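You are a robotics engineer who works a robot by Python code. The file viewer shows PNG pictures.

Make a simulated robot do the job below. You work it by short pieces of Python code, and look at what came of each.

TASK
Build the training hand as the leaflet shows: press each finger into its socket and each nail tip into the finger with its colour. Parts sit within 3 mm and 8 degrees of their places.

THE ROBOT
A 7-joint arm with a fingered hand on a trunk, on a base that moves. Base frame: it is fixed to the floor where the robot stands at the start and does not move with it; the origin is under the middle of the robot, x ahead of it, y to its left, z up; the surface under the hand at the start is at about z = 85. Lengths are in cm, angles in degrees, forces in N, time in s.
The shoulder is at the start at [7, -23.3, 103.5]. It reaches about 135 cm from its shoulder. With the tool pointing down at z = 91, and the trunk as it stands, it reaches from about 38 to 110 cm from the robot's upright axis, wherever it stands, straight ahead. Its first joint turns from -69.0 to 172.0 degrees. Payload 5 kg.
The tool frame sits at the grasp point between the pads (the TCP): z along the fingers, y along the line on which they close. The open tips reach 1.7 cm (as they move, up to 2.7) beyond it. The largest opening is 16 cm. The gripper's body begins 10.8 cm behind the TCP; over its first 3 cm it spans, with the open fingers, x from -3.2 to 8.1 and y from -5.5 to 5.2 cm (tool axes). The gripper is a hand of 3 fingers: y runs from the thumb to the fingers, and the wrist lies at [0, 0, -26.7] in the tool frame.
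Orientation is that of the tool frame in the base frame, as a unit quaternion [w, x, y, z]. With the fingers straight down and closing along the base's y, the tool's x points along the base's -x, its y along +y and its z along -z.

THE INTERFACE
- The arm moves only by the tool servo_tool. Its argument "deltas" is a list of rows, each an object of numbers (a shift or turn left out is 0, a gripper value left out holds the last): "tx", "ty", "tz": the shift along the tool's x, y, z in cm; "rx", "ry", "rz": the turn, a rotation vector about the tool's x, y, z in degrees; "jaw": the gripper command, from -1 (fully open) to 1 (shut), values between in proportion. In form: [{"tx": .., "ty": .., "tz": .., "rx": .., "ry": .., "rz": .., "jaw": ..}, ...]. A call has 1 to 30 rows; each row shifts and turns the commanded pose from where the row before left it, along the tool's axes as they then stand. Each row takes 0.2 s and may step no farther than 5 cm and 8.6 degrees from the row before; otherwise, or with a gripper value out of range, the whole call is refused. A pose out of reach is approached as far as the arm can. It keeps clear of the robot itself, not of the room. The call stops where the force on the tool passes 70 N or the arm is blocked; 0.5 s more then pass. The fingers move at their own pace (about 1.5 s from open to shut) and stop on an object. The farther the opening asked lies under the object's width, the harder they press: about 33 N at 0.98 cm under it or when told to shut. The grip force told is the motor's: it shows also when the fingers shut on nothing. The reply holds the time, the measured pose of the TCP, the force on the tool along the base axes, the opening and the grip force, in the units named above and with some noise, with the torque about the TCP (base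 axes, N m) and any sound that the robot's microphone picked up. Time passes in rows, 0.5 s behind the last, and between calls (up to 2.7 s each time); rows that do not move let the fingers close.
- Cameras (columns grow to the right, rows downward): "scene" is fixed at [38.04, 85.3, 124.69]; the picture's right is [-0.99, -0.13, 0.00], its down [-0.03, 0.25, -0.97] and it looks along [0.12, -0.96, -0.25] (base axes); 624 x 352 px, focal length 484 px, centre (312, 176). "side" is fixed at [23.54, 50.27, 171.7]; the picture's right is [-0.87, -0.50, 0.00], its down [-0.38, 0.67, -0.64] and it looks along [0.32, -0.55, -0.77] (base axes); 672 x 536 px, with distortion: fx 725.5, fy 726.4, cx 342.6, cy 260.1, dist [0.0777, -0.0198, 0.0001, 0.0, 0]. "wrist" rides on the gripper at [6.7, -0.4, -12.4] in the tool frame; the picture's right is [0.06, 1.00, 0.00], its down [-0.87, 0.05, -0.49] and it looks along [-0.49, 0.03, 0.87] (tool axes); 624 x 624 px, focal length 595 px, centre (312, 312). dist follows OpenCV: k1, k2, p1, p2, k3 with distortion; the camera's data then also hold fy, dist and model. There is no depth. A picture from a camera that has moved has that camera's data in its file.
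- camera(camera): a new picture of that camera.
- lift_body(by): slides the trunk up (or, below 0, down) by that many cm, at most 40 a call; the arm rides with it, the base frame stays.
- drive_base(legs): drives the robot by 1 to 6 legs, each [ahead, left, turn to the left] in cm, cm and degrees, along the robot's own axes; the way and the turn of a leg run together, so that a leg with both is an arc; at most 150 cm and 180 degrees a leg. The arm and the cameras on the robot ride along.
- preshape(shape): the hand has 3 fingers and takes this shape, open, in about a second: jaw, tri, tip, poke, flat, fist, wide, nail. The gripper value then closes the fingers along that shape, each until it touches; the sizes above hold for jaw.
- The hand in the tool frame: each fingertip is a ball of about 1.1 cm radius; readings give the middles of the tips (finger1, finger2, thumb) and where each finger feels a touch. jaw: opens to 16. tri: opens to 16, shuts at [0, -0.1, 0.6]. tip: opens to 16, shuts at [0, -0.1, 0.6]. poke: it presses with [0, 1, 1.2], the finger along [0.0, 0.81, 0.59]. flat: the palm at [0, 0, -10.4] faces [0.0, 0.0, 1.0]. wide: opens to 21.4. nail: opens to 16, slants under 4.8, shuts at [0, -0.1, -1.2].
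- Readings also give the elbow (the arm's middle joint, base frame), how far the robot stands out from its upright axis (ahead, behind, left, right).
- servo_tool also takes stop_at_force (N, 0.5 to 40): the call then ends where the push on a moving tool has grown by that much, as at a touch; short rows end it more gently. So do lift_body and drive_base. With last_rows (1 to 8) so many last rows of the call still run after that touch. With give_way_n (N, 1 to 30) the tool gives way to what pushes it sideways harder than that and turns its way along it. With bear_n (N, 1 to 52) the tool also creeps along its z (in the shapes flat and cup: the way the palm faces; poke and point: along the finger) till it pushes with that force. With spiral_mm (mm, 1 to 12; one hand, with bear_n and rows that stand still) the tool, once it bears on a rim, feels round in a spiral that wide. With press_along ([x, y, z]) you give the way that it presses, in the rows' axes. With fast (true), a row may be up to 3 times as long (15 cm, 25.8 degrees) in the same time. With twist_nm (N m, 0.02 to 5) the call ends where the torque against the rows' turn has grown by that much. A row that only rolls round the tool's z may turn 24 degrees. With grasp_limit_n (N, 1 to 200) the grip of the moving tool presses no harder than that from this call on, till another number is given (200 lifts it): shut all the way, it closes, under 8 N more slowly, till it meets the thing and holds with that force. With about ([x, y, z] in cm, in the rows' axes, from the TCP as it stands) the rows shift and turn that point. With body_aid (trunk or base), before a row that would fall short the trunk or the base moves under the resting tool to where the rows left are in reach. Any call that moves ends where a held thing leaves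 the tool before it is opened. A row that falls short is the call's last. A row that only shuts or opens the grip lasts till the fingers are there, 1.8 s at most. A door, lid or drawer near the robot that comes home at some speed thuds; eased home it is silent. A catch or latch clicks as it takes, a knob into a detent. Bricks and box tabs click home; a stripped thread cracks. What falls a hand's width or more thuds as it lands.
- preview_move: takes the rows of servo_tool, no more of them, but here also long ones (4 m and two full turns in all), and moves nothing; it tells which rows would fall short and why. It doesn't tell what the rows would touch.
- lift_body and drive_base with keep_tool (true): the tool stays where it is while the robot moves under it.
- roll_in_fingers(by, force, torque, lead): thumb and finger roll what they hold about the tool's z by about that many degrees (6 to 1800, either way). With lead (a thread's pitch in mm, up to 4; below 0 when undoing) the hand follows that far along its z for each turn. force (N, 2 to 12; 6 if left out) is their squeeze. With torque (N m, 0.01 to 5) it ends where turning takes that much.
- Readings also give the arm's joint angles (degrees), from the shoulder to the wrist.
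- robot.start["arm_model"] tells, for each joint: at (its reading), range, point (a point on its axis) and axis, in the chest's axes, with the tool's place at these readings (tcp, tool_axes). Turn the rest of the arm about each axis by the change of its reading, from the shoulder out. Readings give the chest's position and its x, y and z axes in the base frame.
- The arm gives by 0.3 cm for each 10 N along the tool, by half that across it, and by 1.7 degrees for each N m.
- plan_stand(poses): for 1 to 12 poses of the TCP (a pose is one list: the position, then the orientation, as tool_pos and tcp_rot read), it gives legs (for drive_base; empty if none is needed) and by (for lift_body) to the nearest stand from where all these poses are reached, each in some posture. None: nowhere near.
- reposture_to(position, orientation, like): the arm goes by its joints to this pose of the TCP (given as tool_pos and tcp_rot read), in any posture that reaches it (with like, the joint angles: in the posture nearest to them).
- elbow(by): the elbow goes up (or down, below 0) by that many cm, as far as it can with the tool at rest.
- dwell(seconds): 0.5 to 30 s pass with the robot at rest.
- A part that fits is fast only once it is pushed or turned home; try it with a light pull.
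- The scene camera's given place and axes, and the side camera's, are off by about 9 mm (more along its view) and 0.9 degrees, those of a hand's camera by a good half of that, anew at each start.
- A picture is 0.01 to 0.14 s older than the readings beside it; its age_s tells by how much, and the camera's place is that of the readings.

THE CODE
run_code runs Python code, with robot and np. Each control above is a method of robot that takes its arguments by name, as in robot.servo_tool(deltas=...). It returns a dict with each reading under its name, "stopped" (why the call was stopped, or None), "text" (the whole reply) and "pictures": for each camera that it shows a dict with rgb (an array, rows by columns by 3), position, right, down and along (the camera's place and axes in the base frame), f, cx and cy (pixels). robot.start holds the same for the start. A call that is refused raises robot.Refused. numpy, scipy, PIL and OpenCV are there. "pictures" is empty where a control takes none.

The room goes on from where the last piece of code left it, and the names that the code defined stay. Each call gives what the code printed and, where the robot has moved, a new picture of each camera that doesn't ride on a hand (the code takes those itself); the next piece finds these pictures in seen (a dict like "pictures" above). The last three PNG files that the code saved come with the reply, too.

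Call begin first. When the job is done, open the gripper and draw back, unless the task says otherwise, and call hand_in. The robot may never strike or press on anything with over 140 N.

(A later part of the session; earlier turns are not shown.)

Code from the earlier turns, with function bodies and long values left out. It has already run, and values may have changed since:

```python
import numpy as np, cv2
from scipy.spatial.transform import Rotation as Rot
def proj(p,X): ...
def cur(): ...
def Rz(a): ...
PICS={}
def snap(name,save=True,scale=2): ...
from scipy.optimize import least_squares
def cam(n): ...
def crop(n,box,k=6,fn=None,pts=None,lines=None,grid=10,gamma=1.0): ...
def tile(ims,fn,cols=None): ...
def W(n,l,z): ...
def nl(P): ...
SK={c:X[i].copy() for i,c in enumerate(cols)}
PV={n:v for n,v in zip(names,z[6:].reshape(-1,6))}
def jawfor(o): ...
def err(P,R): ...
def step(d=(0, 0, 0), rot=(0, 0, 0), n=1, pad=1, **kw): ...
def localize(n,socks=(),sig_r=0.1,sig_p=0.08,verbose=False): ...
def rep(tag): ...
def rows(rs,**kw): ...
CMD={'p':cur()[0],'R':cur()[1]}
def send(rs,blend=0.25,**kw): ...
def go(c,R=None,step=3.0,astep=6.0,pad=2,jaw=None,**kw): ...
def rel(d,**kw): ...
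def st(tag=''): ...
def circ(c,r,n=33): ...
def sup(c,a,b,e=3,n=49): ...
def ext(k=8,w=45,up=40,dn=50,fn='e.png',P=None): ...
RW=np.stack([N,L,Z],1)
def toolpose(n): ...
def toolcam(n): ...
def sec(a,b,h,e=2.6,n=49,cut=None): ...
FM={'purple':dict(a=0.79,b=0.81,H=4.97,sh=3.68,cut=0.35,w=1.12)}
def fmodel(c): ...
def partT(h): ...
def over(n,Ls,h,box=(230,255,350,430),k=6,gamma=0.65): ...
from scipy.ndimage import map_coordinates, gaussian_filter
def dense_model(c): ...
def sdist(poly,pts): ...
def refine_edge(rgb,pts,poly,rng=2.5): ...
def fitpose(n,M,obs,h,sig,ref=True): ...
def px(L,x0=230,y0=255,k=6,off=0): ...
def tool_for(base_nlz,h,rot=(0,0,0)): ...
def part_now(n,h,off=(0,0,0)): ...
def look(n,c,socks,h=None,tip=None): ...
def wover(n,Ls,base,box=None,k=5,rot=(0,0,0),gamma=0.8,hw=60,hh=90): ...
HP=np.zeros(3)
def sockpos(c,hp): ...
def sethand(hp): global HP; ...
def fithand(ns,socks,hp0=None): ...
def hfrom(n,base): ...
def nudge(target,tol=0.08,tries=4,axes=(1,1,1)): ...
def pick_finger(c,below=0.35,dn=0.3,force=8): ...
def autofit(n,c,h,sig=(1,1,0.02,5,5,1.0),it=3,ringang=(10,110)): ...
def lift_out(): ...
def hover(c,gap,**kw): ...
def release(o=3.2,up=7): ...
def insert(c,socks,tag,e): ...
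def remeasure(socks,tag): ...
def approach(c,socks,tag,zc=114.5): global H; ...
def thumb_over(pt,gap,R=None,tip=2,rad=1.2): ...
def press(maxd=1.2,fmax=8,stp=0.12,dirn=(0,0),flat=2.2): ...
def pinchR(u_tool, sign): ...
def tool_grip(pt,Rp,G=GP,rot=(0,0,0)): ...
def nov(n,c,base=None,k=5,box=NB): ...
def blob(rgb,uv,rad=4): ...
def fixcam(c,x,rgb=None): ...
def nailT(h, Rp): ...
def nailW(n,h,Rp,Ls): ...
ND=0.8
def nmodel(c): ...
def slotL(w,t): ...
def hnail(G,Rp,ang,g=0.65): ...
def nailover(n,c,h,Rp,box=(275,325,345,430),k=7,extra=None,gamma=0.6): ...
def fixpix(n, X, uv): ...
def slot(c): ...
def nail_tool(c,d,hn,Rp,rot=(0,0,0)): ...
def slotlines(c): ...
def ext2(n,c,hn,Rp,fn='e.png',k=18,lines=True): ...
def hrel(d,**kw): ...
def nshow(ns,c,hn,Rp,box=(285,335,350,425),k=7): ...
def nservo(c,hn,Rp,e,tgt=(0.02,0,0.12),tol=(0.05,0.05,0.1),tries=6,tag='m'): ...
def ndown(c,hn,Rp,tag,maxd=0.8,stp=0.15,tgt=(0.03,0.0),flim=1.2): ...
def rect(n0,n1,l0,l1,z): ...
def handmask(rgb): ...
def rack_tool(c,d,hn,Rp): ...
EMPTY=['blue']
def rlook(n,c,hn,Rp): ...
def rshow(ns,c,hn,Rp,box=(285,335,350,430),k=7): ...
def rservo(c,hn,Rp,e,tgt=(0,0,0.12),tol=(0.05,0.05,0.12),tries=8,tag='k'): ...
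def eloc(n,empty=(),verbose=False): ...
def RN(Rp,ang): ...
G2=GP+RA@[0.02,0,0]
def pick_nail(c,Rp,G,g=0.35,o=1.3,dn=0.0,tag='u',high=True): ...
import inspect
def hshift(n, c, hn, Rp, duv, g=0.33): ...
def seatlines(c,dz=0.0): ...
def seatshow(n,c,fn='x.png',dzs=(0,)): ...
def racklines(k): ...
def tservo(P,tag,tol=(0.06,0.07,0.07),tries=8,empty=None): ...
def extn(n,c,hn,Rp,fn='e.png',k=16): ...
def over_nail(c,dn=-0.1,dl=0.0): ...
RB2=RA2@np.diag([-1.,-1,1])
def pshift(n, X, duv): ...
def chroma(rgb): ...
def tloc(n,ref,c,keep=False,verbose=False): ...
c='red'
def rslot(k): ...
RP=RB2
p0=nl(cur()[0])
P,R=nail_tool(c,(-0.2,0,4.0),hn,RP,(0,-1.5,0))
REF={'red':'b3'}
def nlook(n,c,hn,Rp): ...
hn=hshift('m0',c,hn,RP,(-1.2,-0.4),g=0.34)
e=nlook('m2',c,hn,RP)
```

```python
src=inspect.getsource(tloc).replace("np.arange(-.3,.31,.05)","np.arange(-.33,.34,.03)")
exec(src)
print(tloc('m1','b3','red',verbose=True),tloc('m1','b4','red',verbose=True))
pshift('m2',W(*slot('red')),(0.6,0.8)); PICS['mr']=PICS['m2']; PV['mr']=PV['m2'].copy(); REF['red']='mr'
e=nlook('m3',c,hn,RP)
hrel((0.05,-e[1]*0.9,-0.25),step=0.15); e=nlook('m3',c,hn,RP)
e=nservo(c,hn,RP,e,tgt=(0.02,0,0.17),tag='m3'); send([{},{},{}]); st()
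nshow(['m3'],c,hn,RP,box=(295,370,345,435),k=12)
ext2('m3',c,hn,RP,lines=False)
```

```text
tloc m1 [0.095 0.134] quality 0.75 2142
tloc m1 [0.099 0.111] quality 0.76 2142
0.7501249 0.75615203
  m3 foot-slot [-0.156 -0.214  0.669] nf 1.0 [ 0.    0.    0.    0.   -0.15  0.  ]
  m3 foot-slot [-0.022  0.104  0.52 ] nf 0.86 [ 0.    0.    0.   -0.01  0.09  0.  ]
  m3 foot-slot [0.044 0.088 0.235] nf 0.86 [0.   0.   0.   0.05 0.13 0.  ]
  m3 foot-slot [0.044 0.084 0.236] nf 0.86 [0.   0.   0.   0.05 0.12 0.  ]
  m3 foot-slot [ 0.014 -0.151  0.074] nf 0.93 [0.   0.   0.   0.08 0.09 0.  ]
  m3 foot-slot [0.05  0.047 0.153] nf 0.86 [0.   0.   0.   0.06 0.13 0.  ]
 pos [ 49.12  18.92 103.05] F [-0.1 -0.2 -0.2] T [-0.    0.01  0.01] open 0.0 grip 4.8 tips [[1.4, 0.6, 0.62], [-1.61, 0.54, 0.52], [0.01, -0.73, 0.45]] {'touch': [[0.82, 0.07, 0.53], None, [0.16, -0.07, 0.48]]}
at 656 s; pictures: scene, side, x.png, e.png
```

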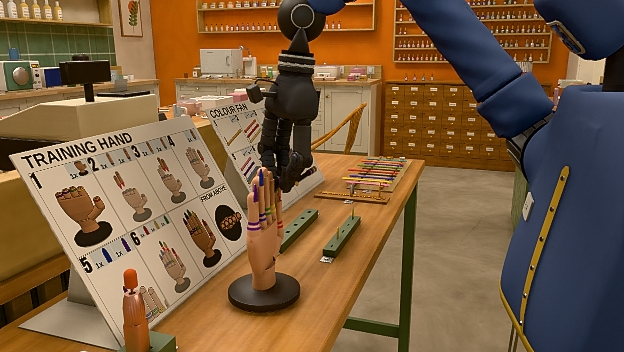

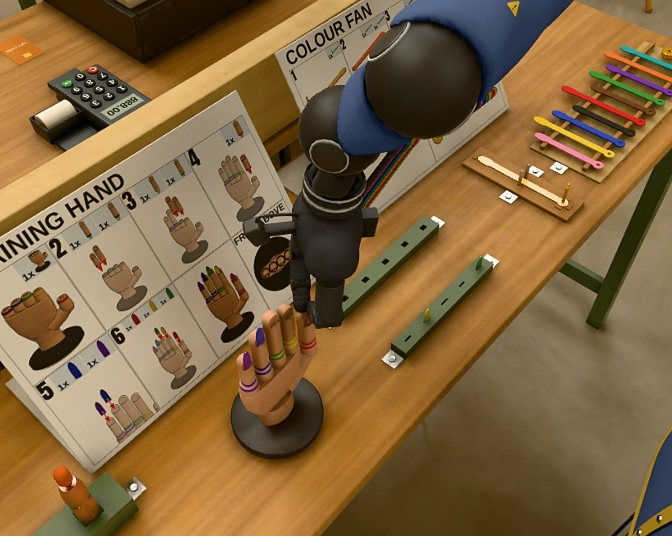

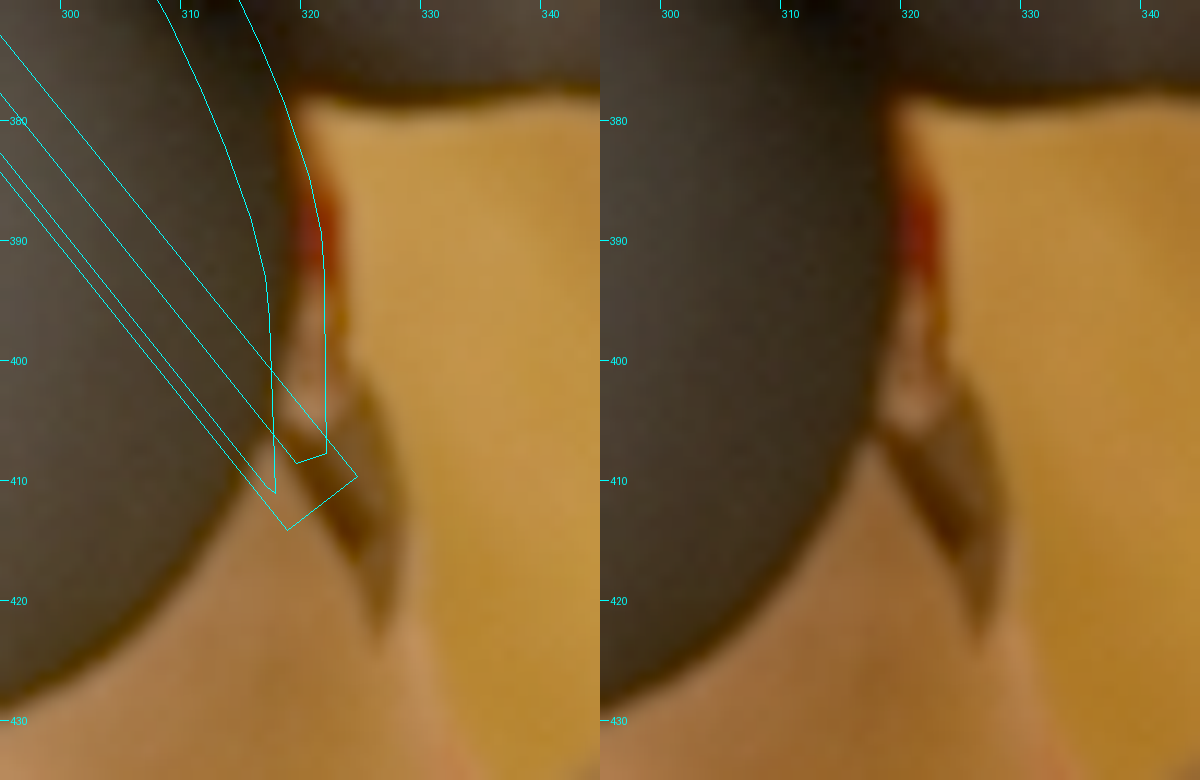

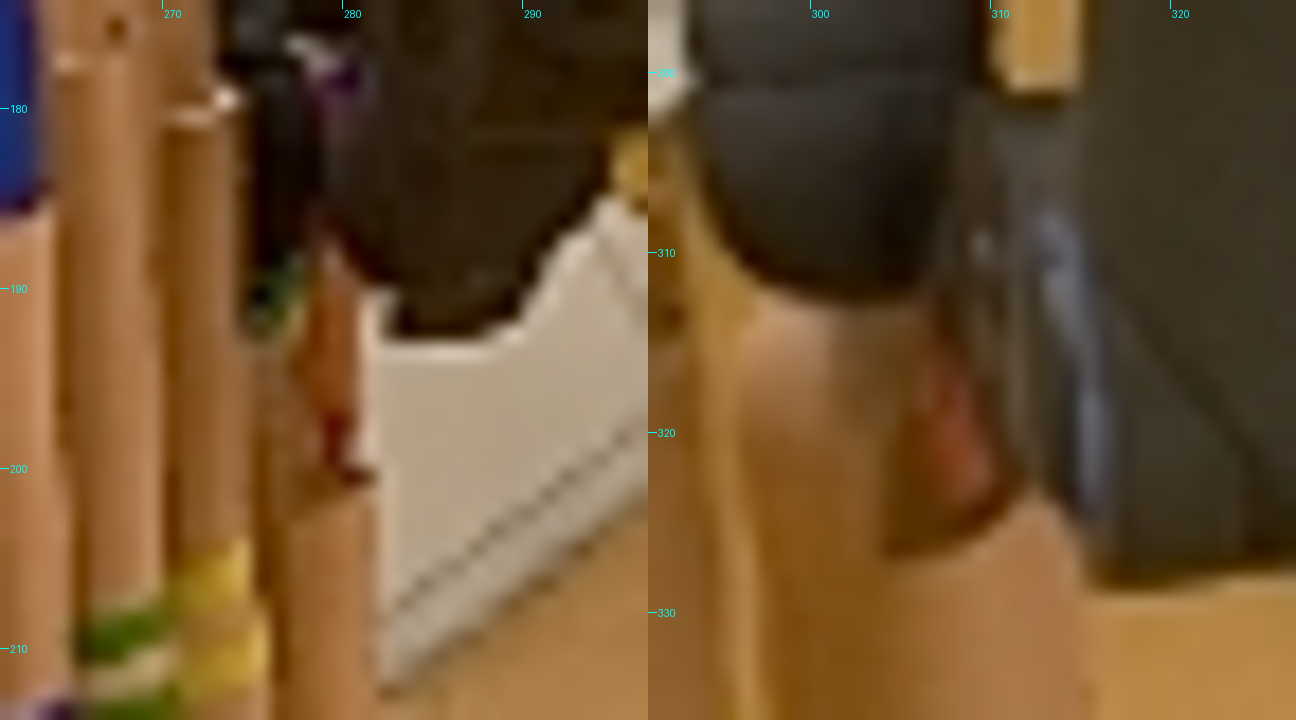

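```python
def ringpts(c,h,n):
    s=sec(FM[c]['a'],FM[c]['b'],h); return SK[c]+s@(RW@Rz(HP[2])).T
tile([crop(n,(260,430,350,520),5,lines=[ringpts('red',0.6,n)],gamma=0.8) for n in ['b3','m1','mr','m3']],'x6.png')
```

```text
at 656 s; pictures: x6.png
```

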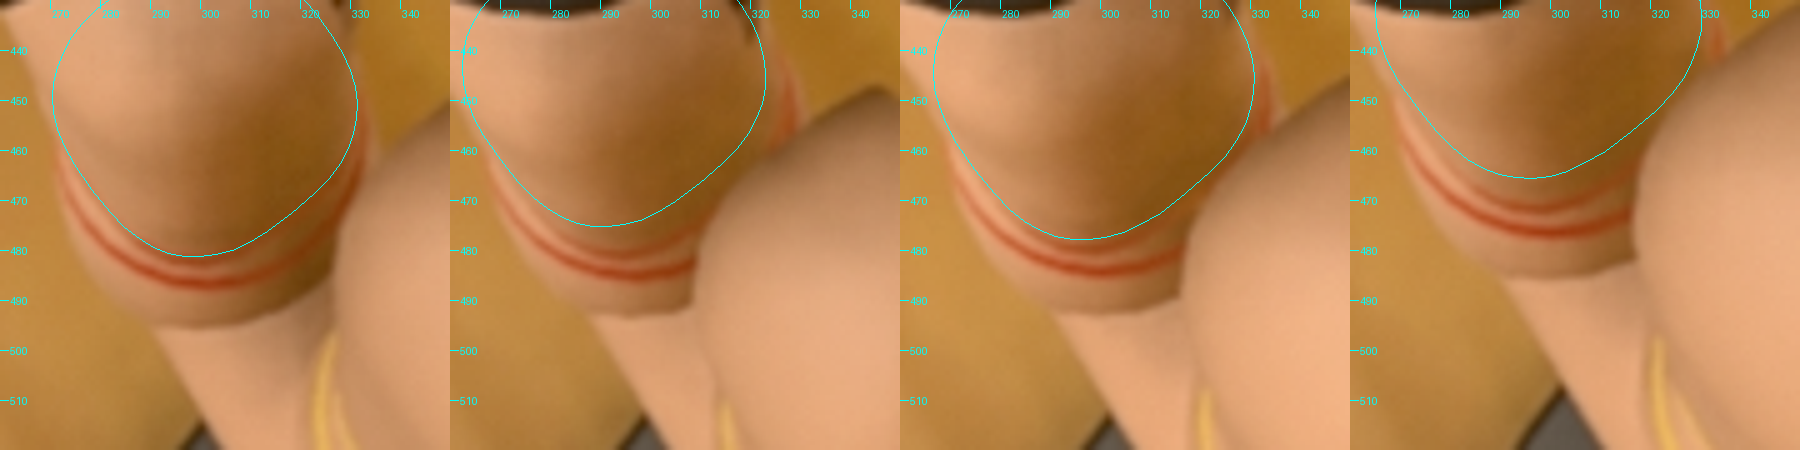

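```python
def ridge(rgb,c):
    f=rgb.astype(np.float32); s=f.sum(2)+1
    x={'red':(f[...,0]-f[...,1])/s,'yellow':(f[...,1]-f[...,2])/s,'green':(f[...,1]-f[...,0]*0.5-f[...,2]*0.5)/s}[c]
    return cv2.GaussianBlur(x,(0,0),1.0)-cv2.GaussianBlur(x,(0,0),3.0)
def tloc(n,ref,c,keep=False,verbose=False):
    if not keep: PV.pop(n,None)
    v0=PV.get(n,np.zeros(6)).copy(); a=FM[c]['a']
    g=np.mgrid[-1.5:1.5:0.03,-1.5:1.5:0.03].reshape(2,-1).T; rr=np.linalg.norm(g,axis=1); ang=np.degrees(np.arctan2(g[:,1],g[:,0]))
    g=g[(rr<a+0.45)&(rr>a-0.25)&(ang>-25)&(ang<55)]
    X=SK[c]+np.c_[g,np.full(len(g),0.6)]@(RW@Rz(HP[2])).T
    q=proj(cam(ref),X)-0.5
    A=ridge(PICS[ref]['rgb'],c); B=ridge(PICS[n]['rgb'],c)
    smp=lambda I,q:map_coordinates(I,[q[:,1],q[:,0]],order=1)
    ta=smp(A,q); ta-=ta.mean(); ta/=np.linalg.norm(ta)
    def f(a):
        PV[n]=v0+np.r_[0,0,0,a,0]; tb=smp(B,proj(cam(n),X)-0.5); tb=tb-tb.mean(); return tb/np.linalg.norm(tb)-ta
    best=min(((np.square(f([x,y])).sum(),x,y) for x in np.arange(-.33,.34,.03) for y in np.arange(-.33,.34,.03)))
    s=least_squares(f,best[1:],x_scale=0.05); r=f(s.x); qq=1-np.square(r).sum()/2
    if verbose: print('tloc',n,np.round(s.x,3),'quality',round(qq,2),len(X))
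    return qq
ims=[]
for n in ['b3','b4','m1','m3']:
    tloc(n,'mr','red',verbose=True)
    u,v=proj(cam(n),W(*slot('red')))
    ims.append(crop(n,(u-10,v-15,u+30,v+35),10,lines=slotlines('red'),gamma=0.8,grid=10))
tile(ims,'x6.png')
e=nlook('m3',c,hn,RP)
```

```text
tloc b3 [-0.031  0.042] quality 0.95 1227
tloc b4 [ 0.056 -0.01 ] quality 0.94 1227
tloc m1 [ 0.069 -0.049] quality 0.99 1227
tloc m3 [-0.025  0.004] quality 0.98 1227
  m3 foot-slot [-0.011 -0.091  0.152] nf 0.98 [ 0.    0.    0.   -0.03 -0.    0.  ]
at 656 s; pictures: x6.png
```

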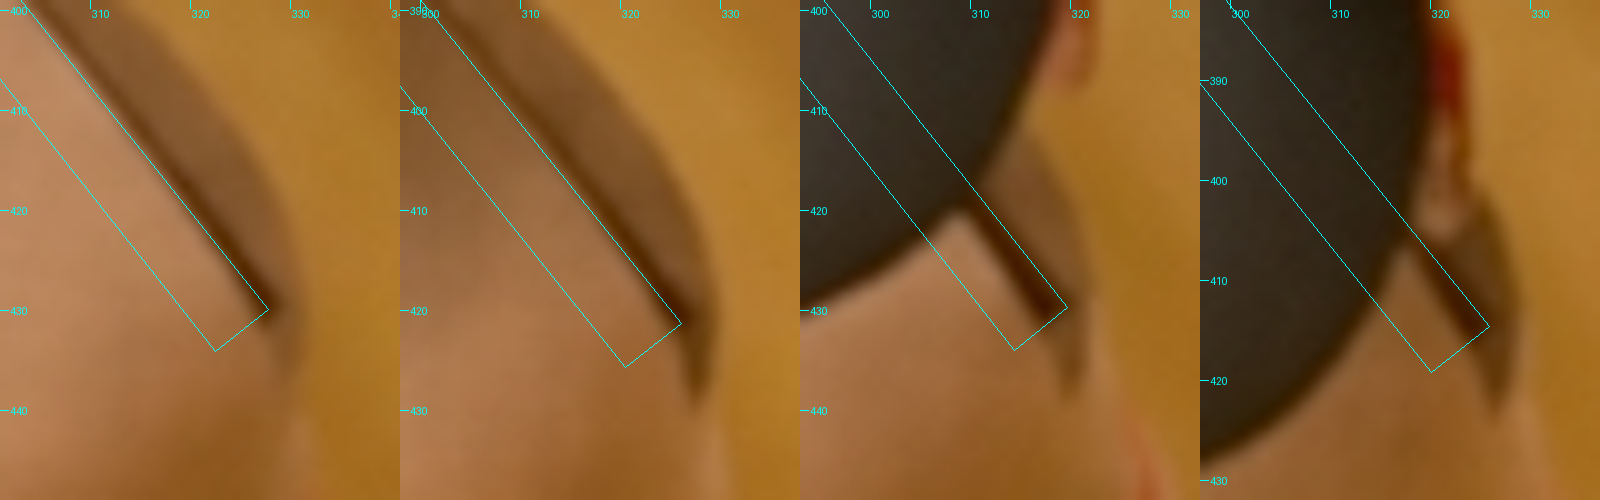

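```python
hn=hshift('m3',c,hn,RP,(1.7,-2.5),g=0.34); e=nlook('m3',c,hn,RP)
e=nservo(c,hn,RP,e,tgt=(0.0,0,0.17),tol=(0.04,0.05,0.1),tag='m4'); send([{},{},{}]); st()
nshow(['m3','m4'],c,hn,RP,box=(295,370,345,435),k=12)
ext2('m4',c,hn,RP,lines=False)
```

```text
hshift [-0.53585988  1.61502927]
  m3 foot-slot [-0.095 -0.118  0.151] nf 0.98 [ 0.    0.    0.   -0.03 -0.    0.  ]
  m4 foot-slot [-0.035 -0.02   0.115] nf 0.97 [ 0.    0.    0.   -0.08  0.11  0.  ]
 pos [ 49.29  18.96 103.11] F [-0.1 -0.1  0. ] T [-0.01 -0.    0.05] open 0.0 grip 4.7 tips [[1.4, 0.6, 0.62], [-1.61, 0.54, 0.52], [0.01, -0.73, 0.45]] {'touch': [[0.85, 0.09, 0.44], None, [0.15, -0.01, 0.5]]}
at 658 s; pictures: scene, side, x.png, e.png
```

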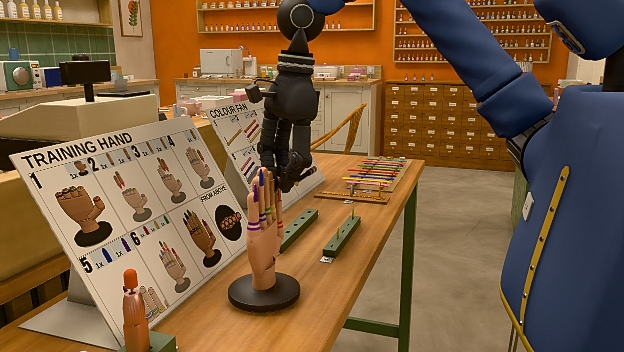

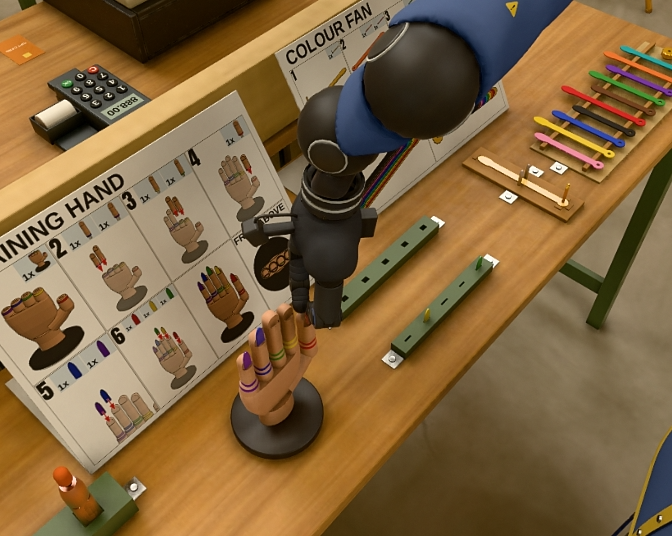

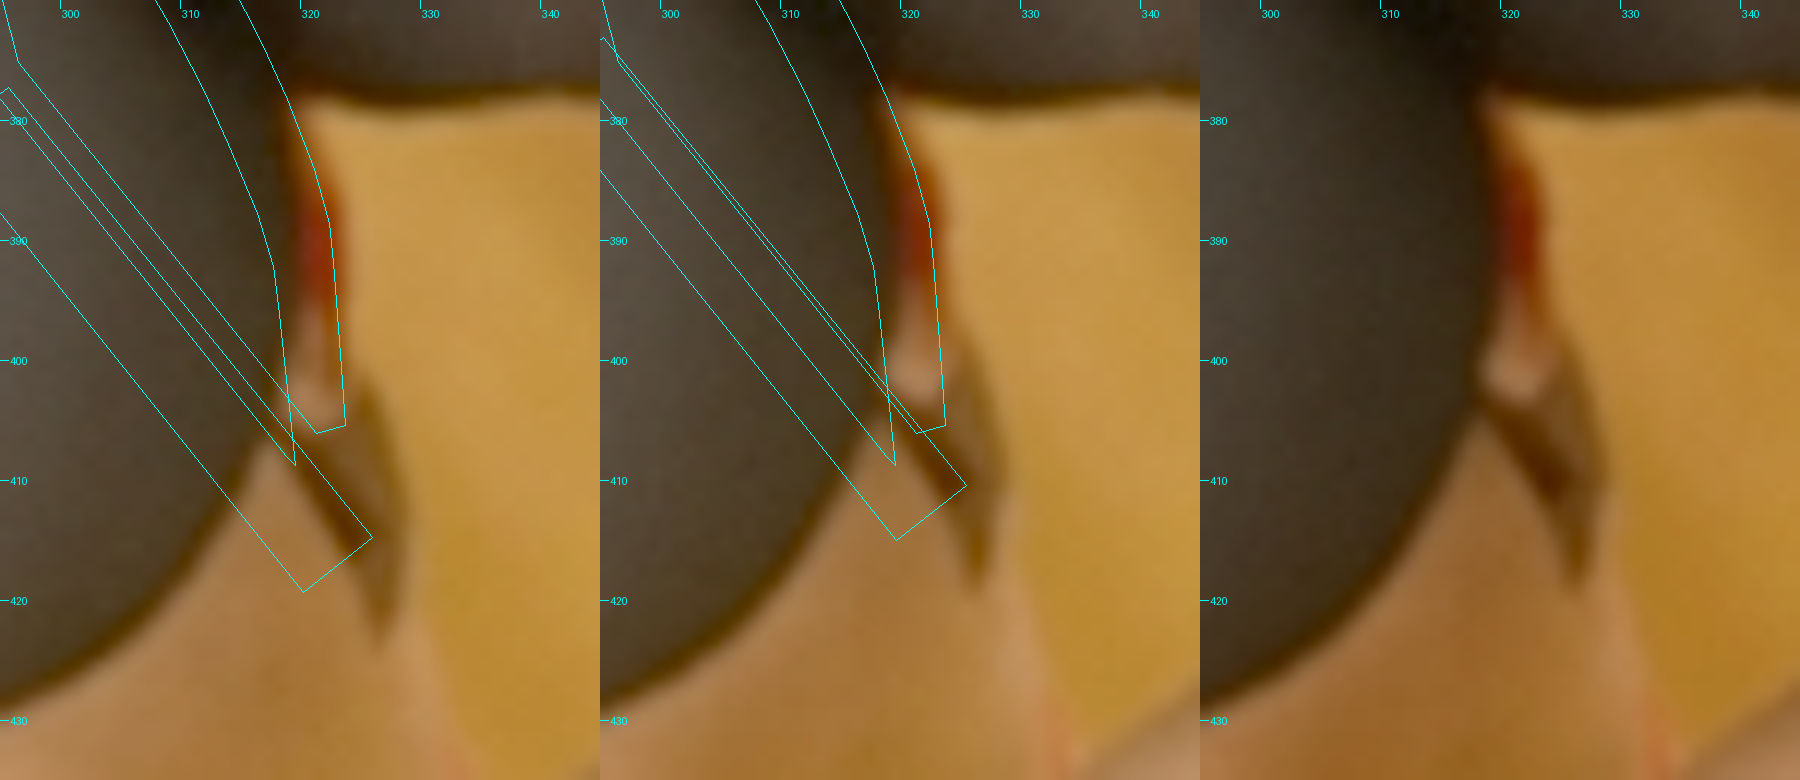

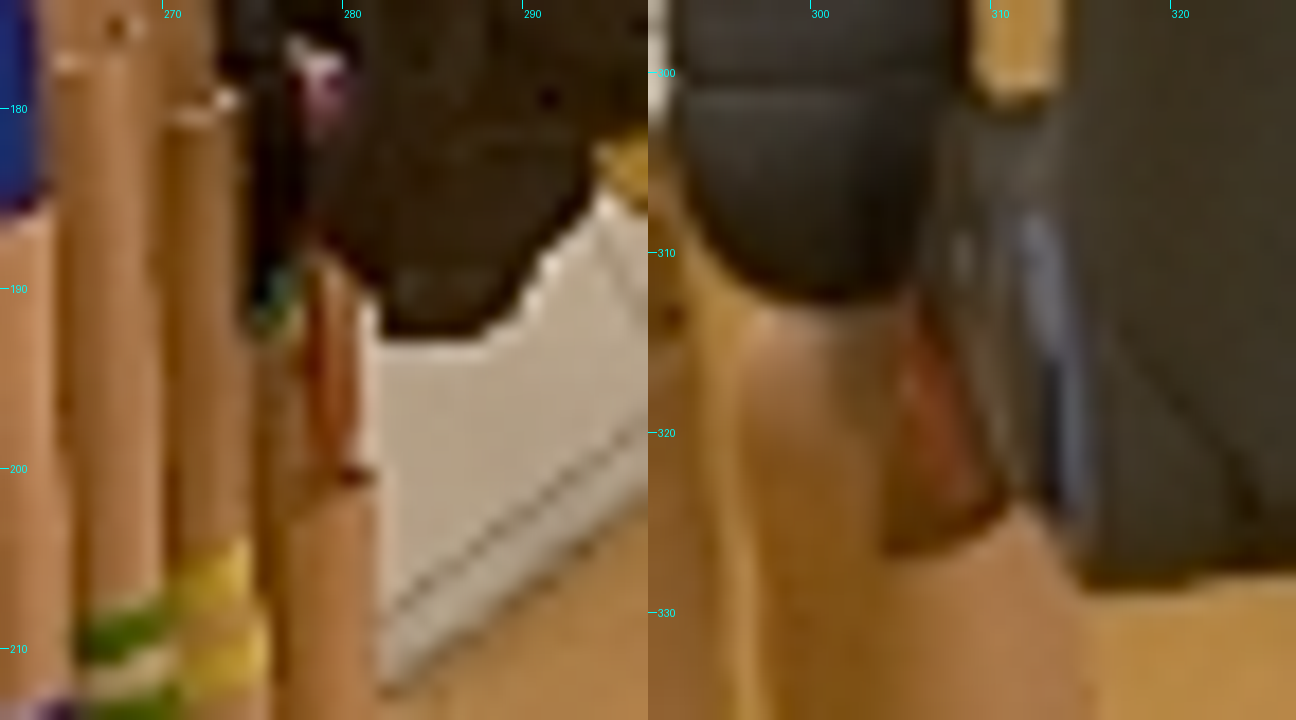

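```python
hrel((-0.25,0,0.25),step=0.15,pad=4); st(); e=nlook('m5',c,hn,RP)
nshow(['m4','m5'],c,hn,RP,box=(285,340,345,435),k=9)
ext2('m5',c,hn,RP,lines=True)
def ntilt(n,hn,Rp):
    tp,tR=toolpose(n); p,R=nailT(hn,Rp); return np.round(Rot.from_matrix((RW@Rz(HP[2])).T@tR@R).as_rotvec(degrees=True),1)
print(ntilt('m5',hn,RP))
```

```text
pos [ 49.01  18.98 103.35] F [0.  0.2 0.2] T [-0.03 -0.03 -0.01] open 0.0 grip 5.1 tips [[1.4, 0.6, 0.62], [-1.61, 0.54, 0.52], [0.01, -0.73, 0.45]] {'touch': [[0.89, -0.02, 0.52], None, [0.27, -0.11, 0.52]]}
  m5 foot-slot [-0.254 -0.034  0.343] nf 0.98 [ 0.    0.    0.   -0.09 -0.06  0.  ]
[-1.1 -0.5 -0.2]
at 659 s; pictures: scene, side, x.png, e.png
```

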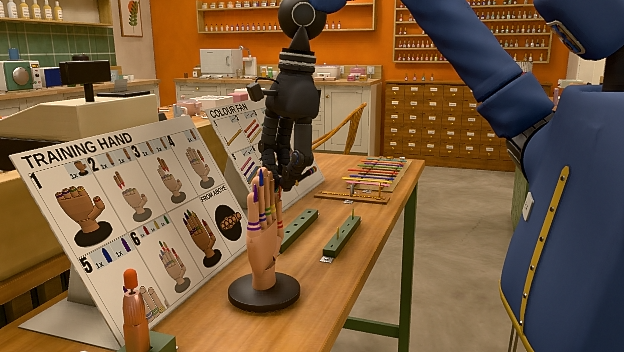

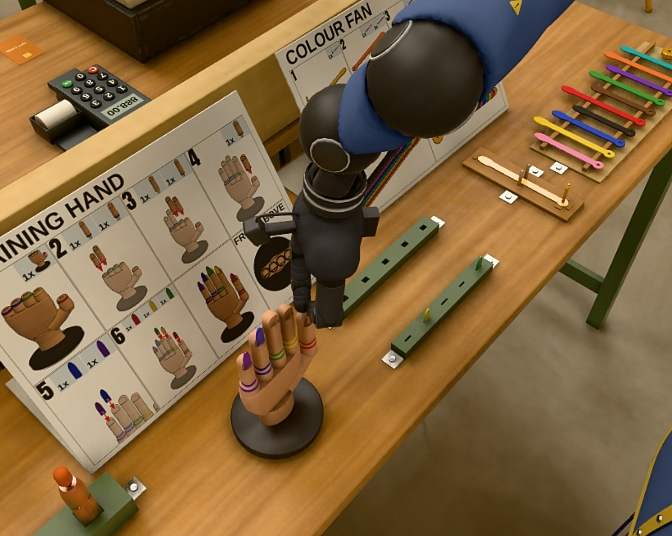

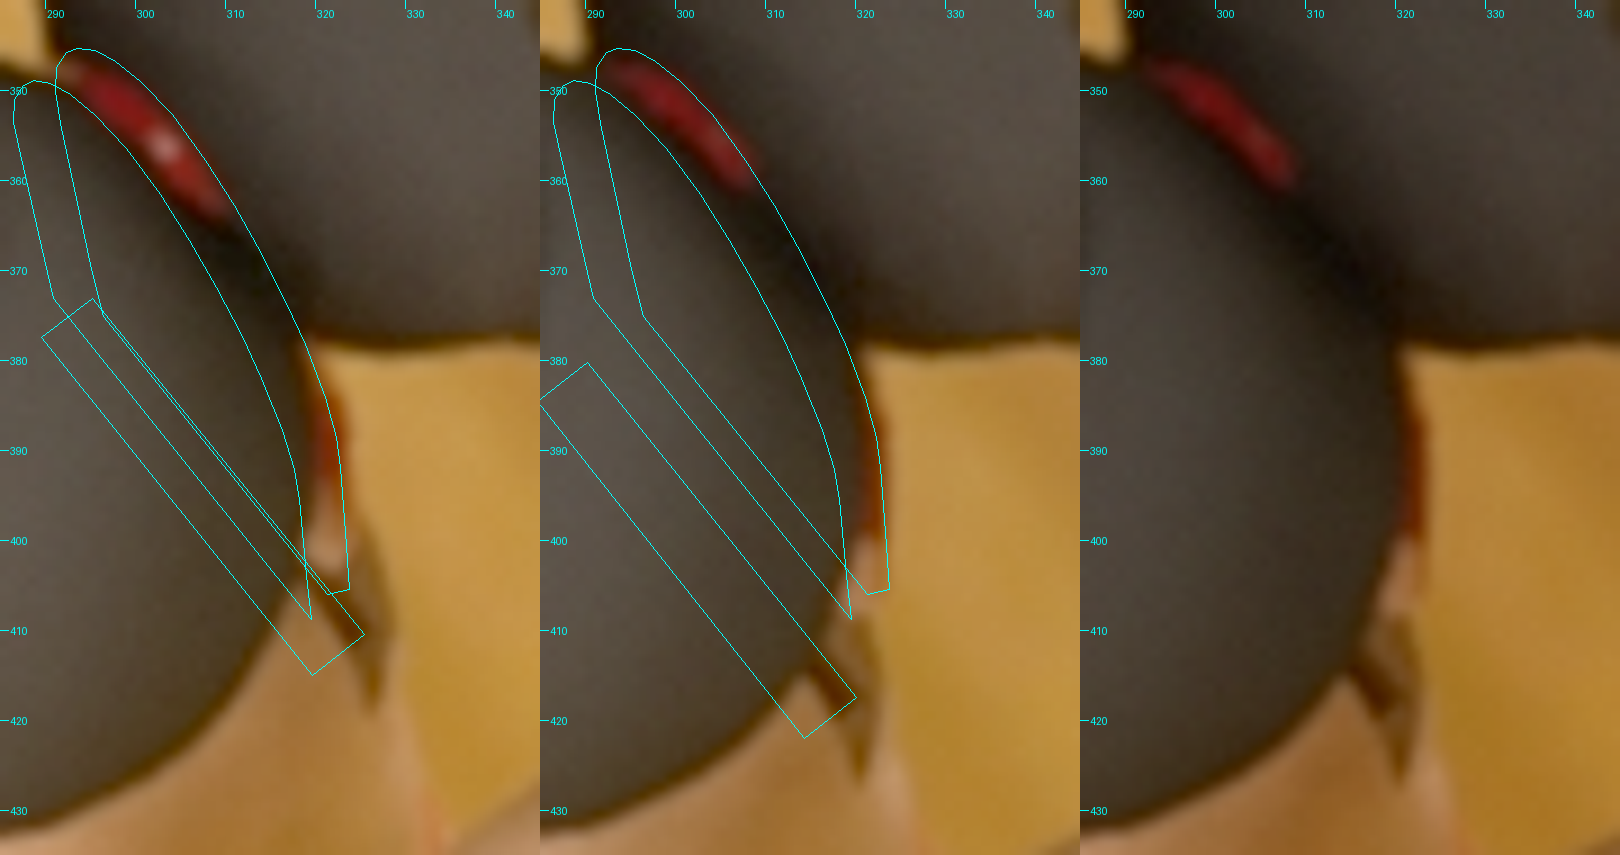

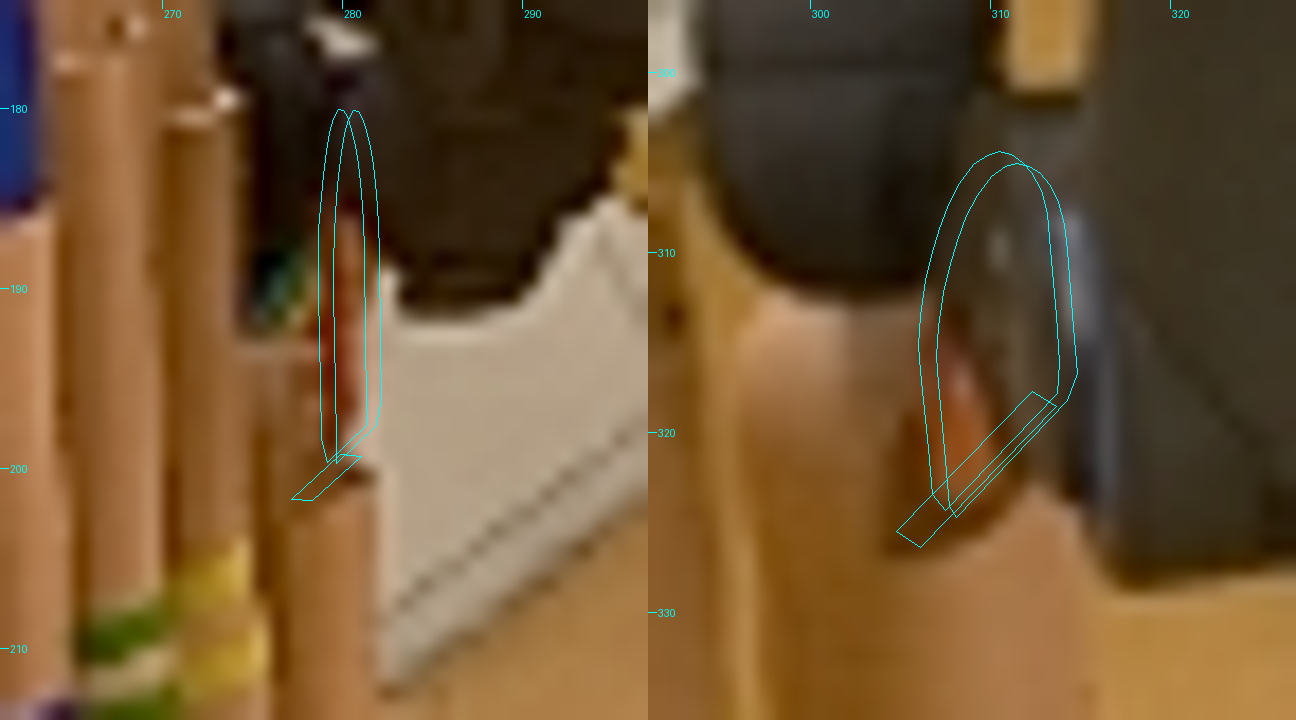

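```python
hn=hshift('m5',c,hn,RP,(-0.8,2.0),g=0.34); e=nlook('m5',c,hn,RP); print(ntilt('m5',hn,RP))
def ntiltto(n,hn,Rp,rot):
    # turn the tool about the nail's foot so the nail gets the given tilt in the hand frame
    tp,tR=toolpose(n); p,R=nailT(hn,Rp); foot=p+R@[0,0,-ND]
    Rw=RW@Rz(HP[2])@Rot.from_rotvec(rot,degrees=True).as_matrix(); dR=(Rw@R.T)@tR.T
    f=CMD['p']+CMD['R']@foot; Rn=dR@CMD['R']
    go(nl(f-Rn@foot),Rn,step=0.3,astep=1.0,pad=3)
ntiltto('m5',hn,RP,(0,-4.5,0)); st(); e=nlook('m6',c,hn,RP); print(ntilt('m6',hn,RP))
e=nservo(c,hn,RP,e,tgt=(-0.12,0,0.25),tol=(0.05,0.04,0.1),tag='m6')
e=nservo(c,hn,RP,e,tgt=(0.03,0,0.17),tol=(0.04,0.05,0.1),tag='m7'); send([{},{},{}]); st()
nshow(['m6','m7'],c,hn,RP,box=(295,370,345,435),k=12)
ext2('m7',c,hn,RP,lines=False)
```

```text
hshift [ 0.61105558 -1.03943416]
  m5 foot-slot [-0.199 -0.003  0.343] nf 0.98 [ 0.    0.    0.   -0.09 -0.07  0.  ]
[-0.4 -1.5 -0.1]
 pos [ 48.83  18.94 103.25] F [-0.2  0.   0.1] T [0.01 0.01 0.01] open 0.0 grip 5.1 tips [[1.4, 0.6, 0.62], [-1.61, 0.54, 0.52], [0.01, -0.73, 0.45]] {'touch': [[1.03, 0.04, 0.48], None, [0.33, -0.13, 0.48]]}
  m6 foot-slot [-0.099  0.054  0.433] nf 0.93 [0.   0.   0.   0.04 0.19 0.  ]
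[ 0.1 -4.3 -0.1]
  m6 foot-slot [-0.112  0.027  0.339] nf 0.93 [ 0.    0.    0.    0.09 -0.11  0.  ]
  m7 foot-slot [-0.124 -0.001  0.165] nf 0.93 [ 0.    0.    0.   -0.04 -0.02  0.  ]
  m7 foot-slot [0.066 0.005 0.099] nf 0.97 [ 0.    0.    0.    0.1  -0.01  0.  ]
 pos [ 49.07  18.96 103.07] F [-0.5 -0.1  0.4] T [-0.04 -0.02  0.01] open 0.0 grip 4.9 tips [[1.4, 0.6, 0.62], [-1.61, 0.54, 0.52], [0.01, -0.73, 0.45]] {'touch': [[0.85, 0.02, 0.44], None, [0.31, -0.1, 0.51]]}
at 664 s; pictures: scene, side, x.png, e.png
```

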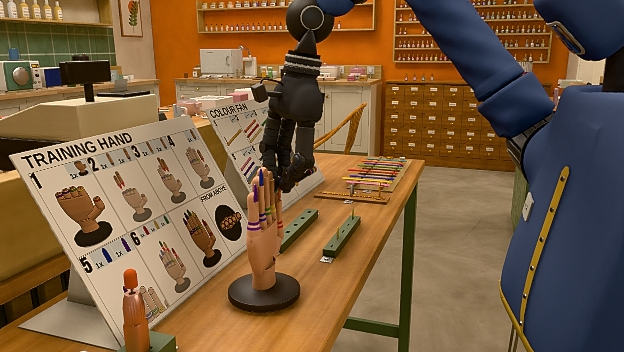

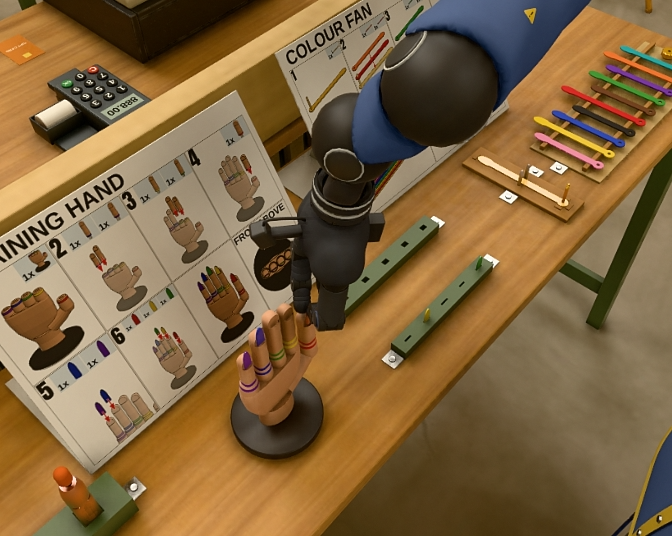

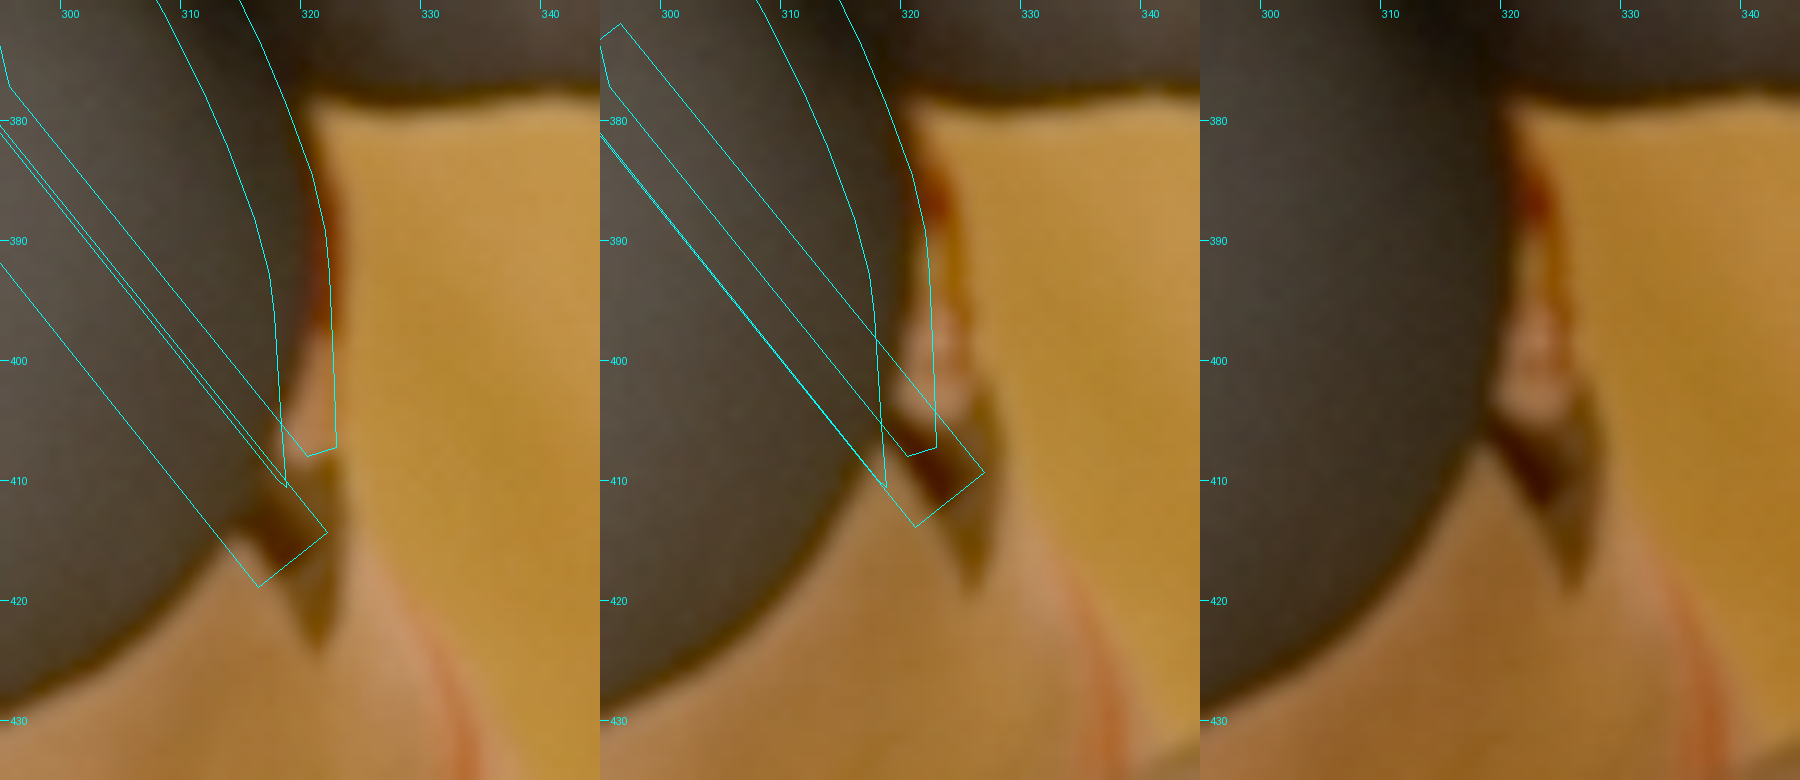

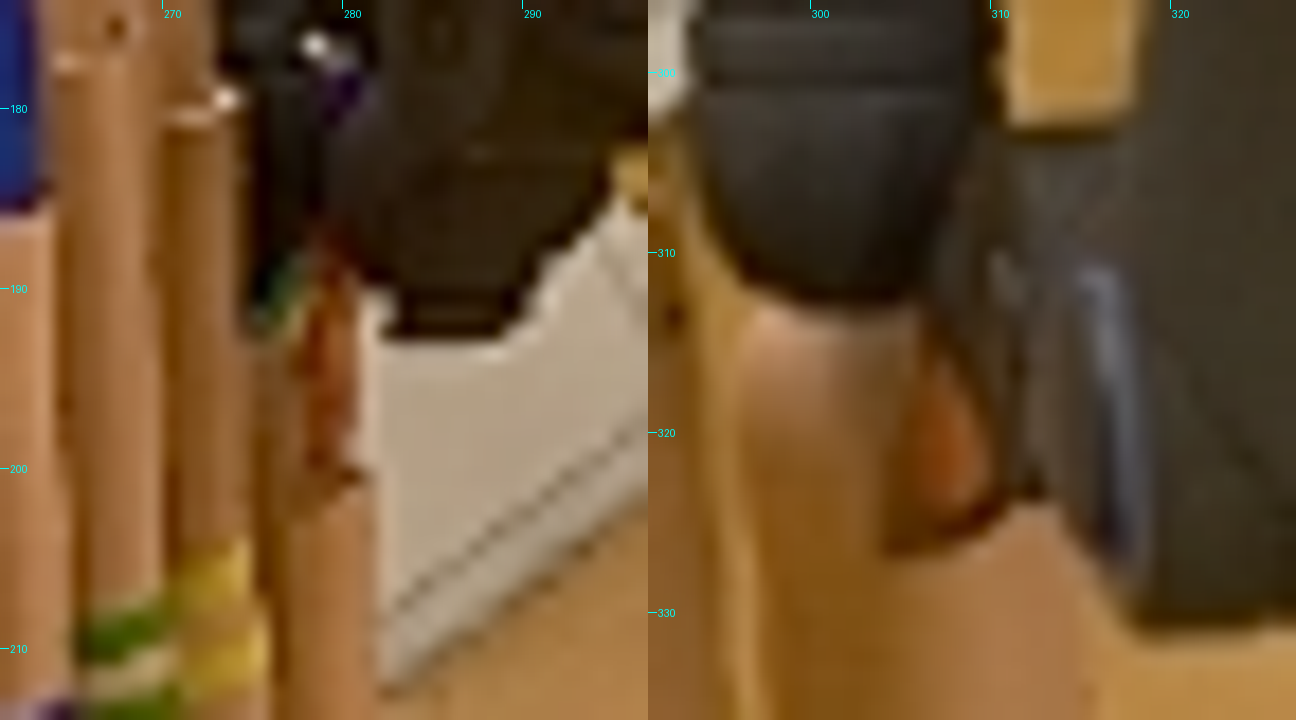

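```python
ns,e=ndown(c,hn,RP,'d',maxd=0.48,stp=0.12,tgt=(0.02,0.0))
nshow(ns,c,hn,RP,box=(300,370,340,425),k=10)
ext2(ns[-1],c,hn,RP,lines=False)
```

```text
pos [ 49.04  18.8  102.85] F [-0.2  0.2  0.1] T [-0.02  0.02  0.02] open 0.0 grip 4.6 tips [[1.4, 0.6, 0.62], [-1.61, 0.54, 0.52], [0.01, -0.73, 0.45]] {'touch': [[0.9, -0.02, 0.34], None, [0.28, -0.1, 0.55]]}
  d0 foot-slot [ 0.038  0.002 -0.012] nf 0.95 [ 0.    0.    0.    0.1  -0.17  0.  ]
 pos [ 48.95  18.99 102.72] F [-0.3  0.   0.1] T [ 0.03 -0.03  0.  ] open 0.0 grip 4.4 tips [[1.4, 0.6, 0.62], [-1.61, 0.54, 0.52], [0.01, -0.73, 0.45]] {'touch': [[0.91, -0.07, 0.51], None, [0.35, -0.07, 0.46]]}
  d1 foot-slot [ 0.039 -0.021 -0.132] nf 0.95 [ 0.    0.    0.   -0.   -0.05  0.  ]
 pos [ 48.97  18.9  102.63] F [-0.2  0.   0.5] T [0.04 0.02 0.  ] open 0.0 grip 5.1 tips [[1.4, 0.6, 0.62], [-1.61, 0.54, 0.52], [0.01, -0.73, 0.45]] {'touch': [[0.94, -0.05, 0.48], None, [0.25, 0.0, 0.47]]}
  d2 foot-slot [ 0.042 -0.036 -0.144] nf 0.96 [ 0.    0.    0.    0.07 -0.    0.  ]
 pos [ 48.93  18.92 102.63] F [-0.1  0.1  0.3] T [0.01 0.01 0.01] open 0.0 grip 5.1 tips [[1.4, 0.6, 0.62], [-1.61, 0.54, 0.52], [0.01, -0.73, 0.45]] {'touch': [[0.93, -0.01, 0.44], None, [0.2, -0.02, 0.6]]}
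  d3 foot-slot [ 0.003  0.014 -0.425] nf 0.93 [ 0.    0.    0.   -0.01  0.06  0.  ]
at 668 s; pictures: scene, side, x.png, e.png
```

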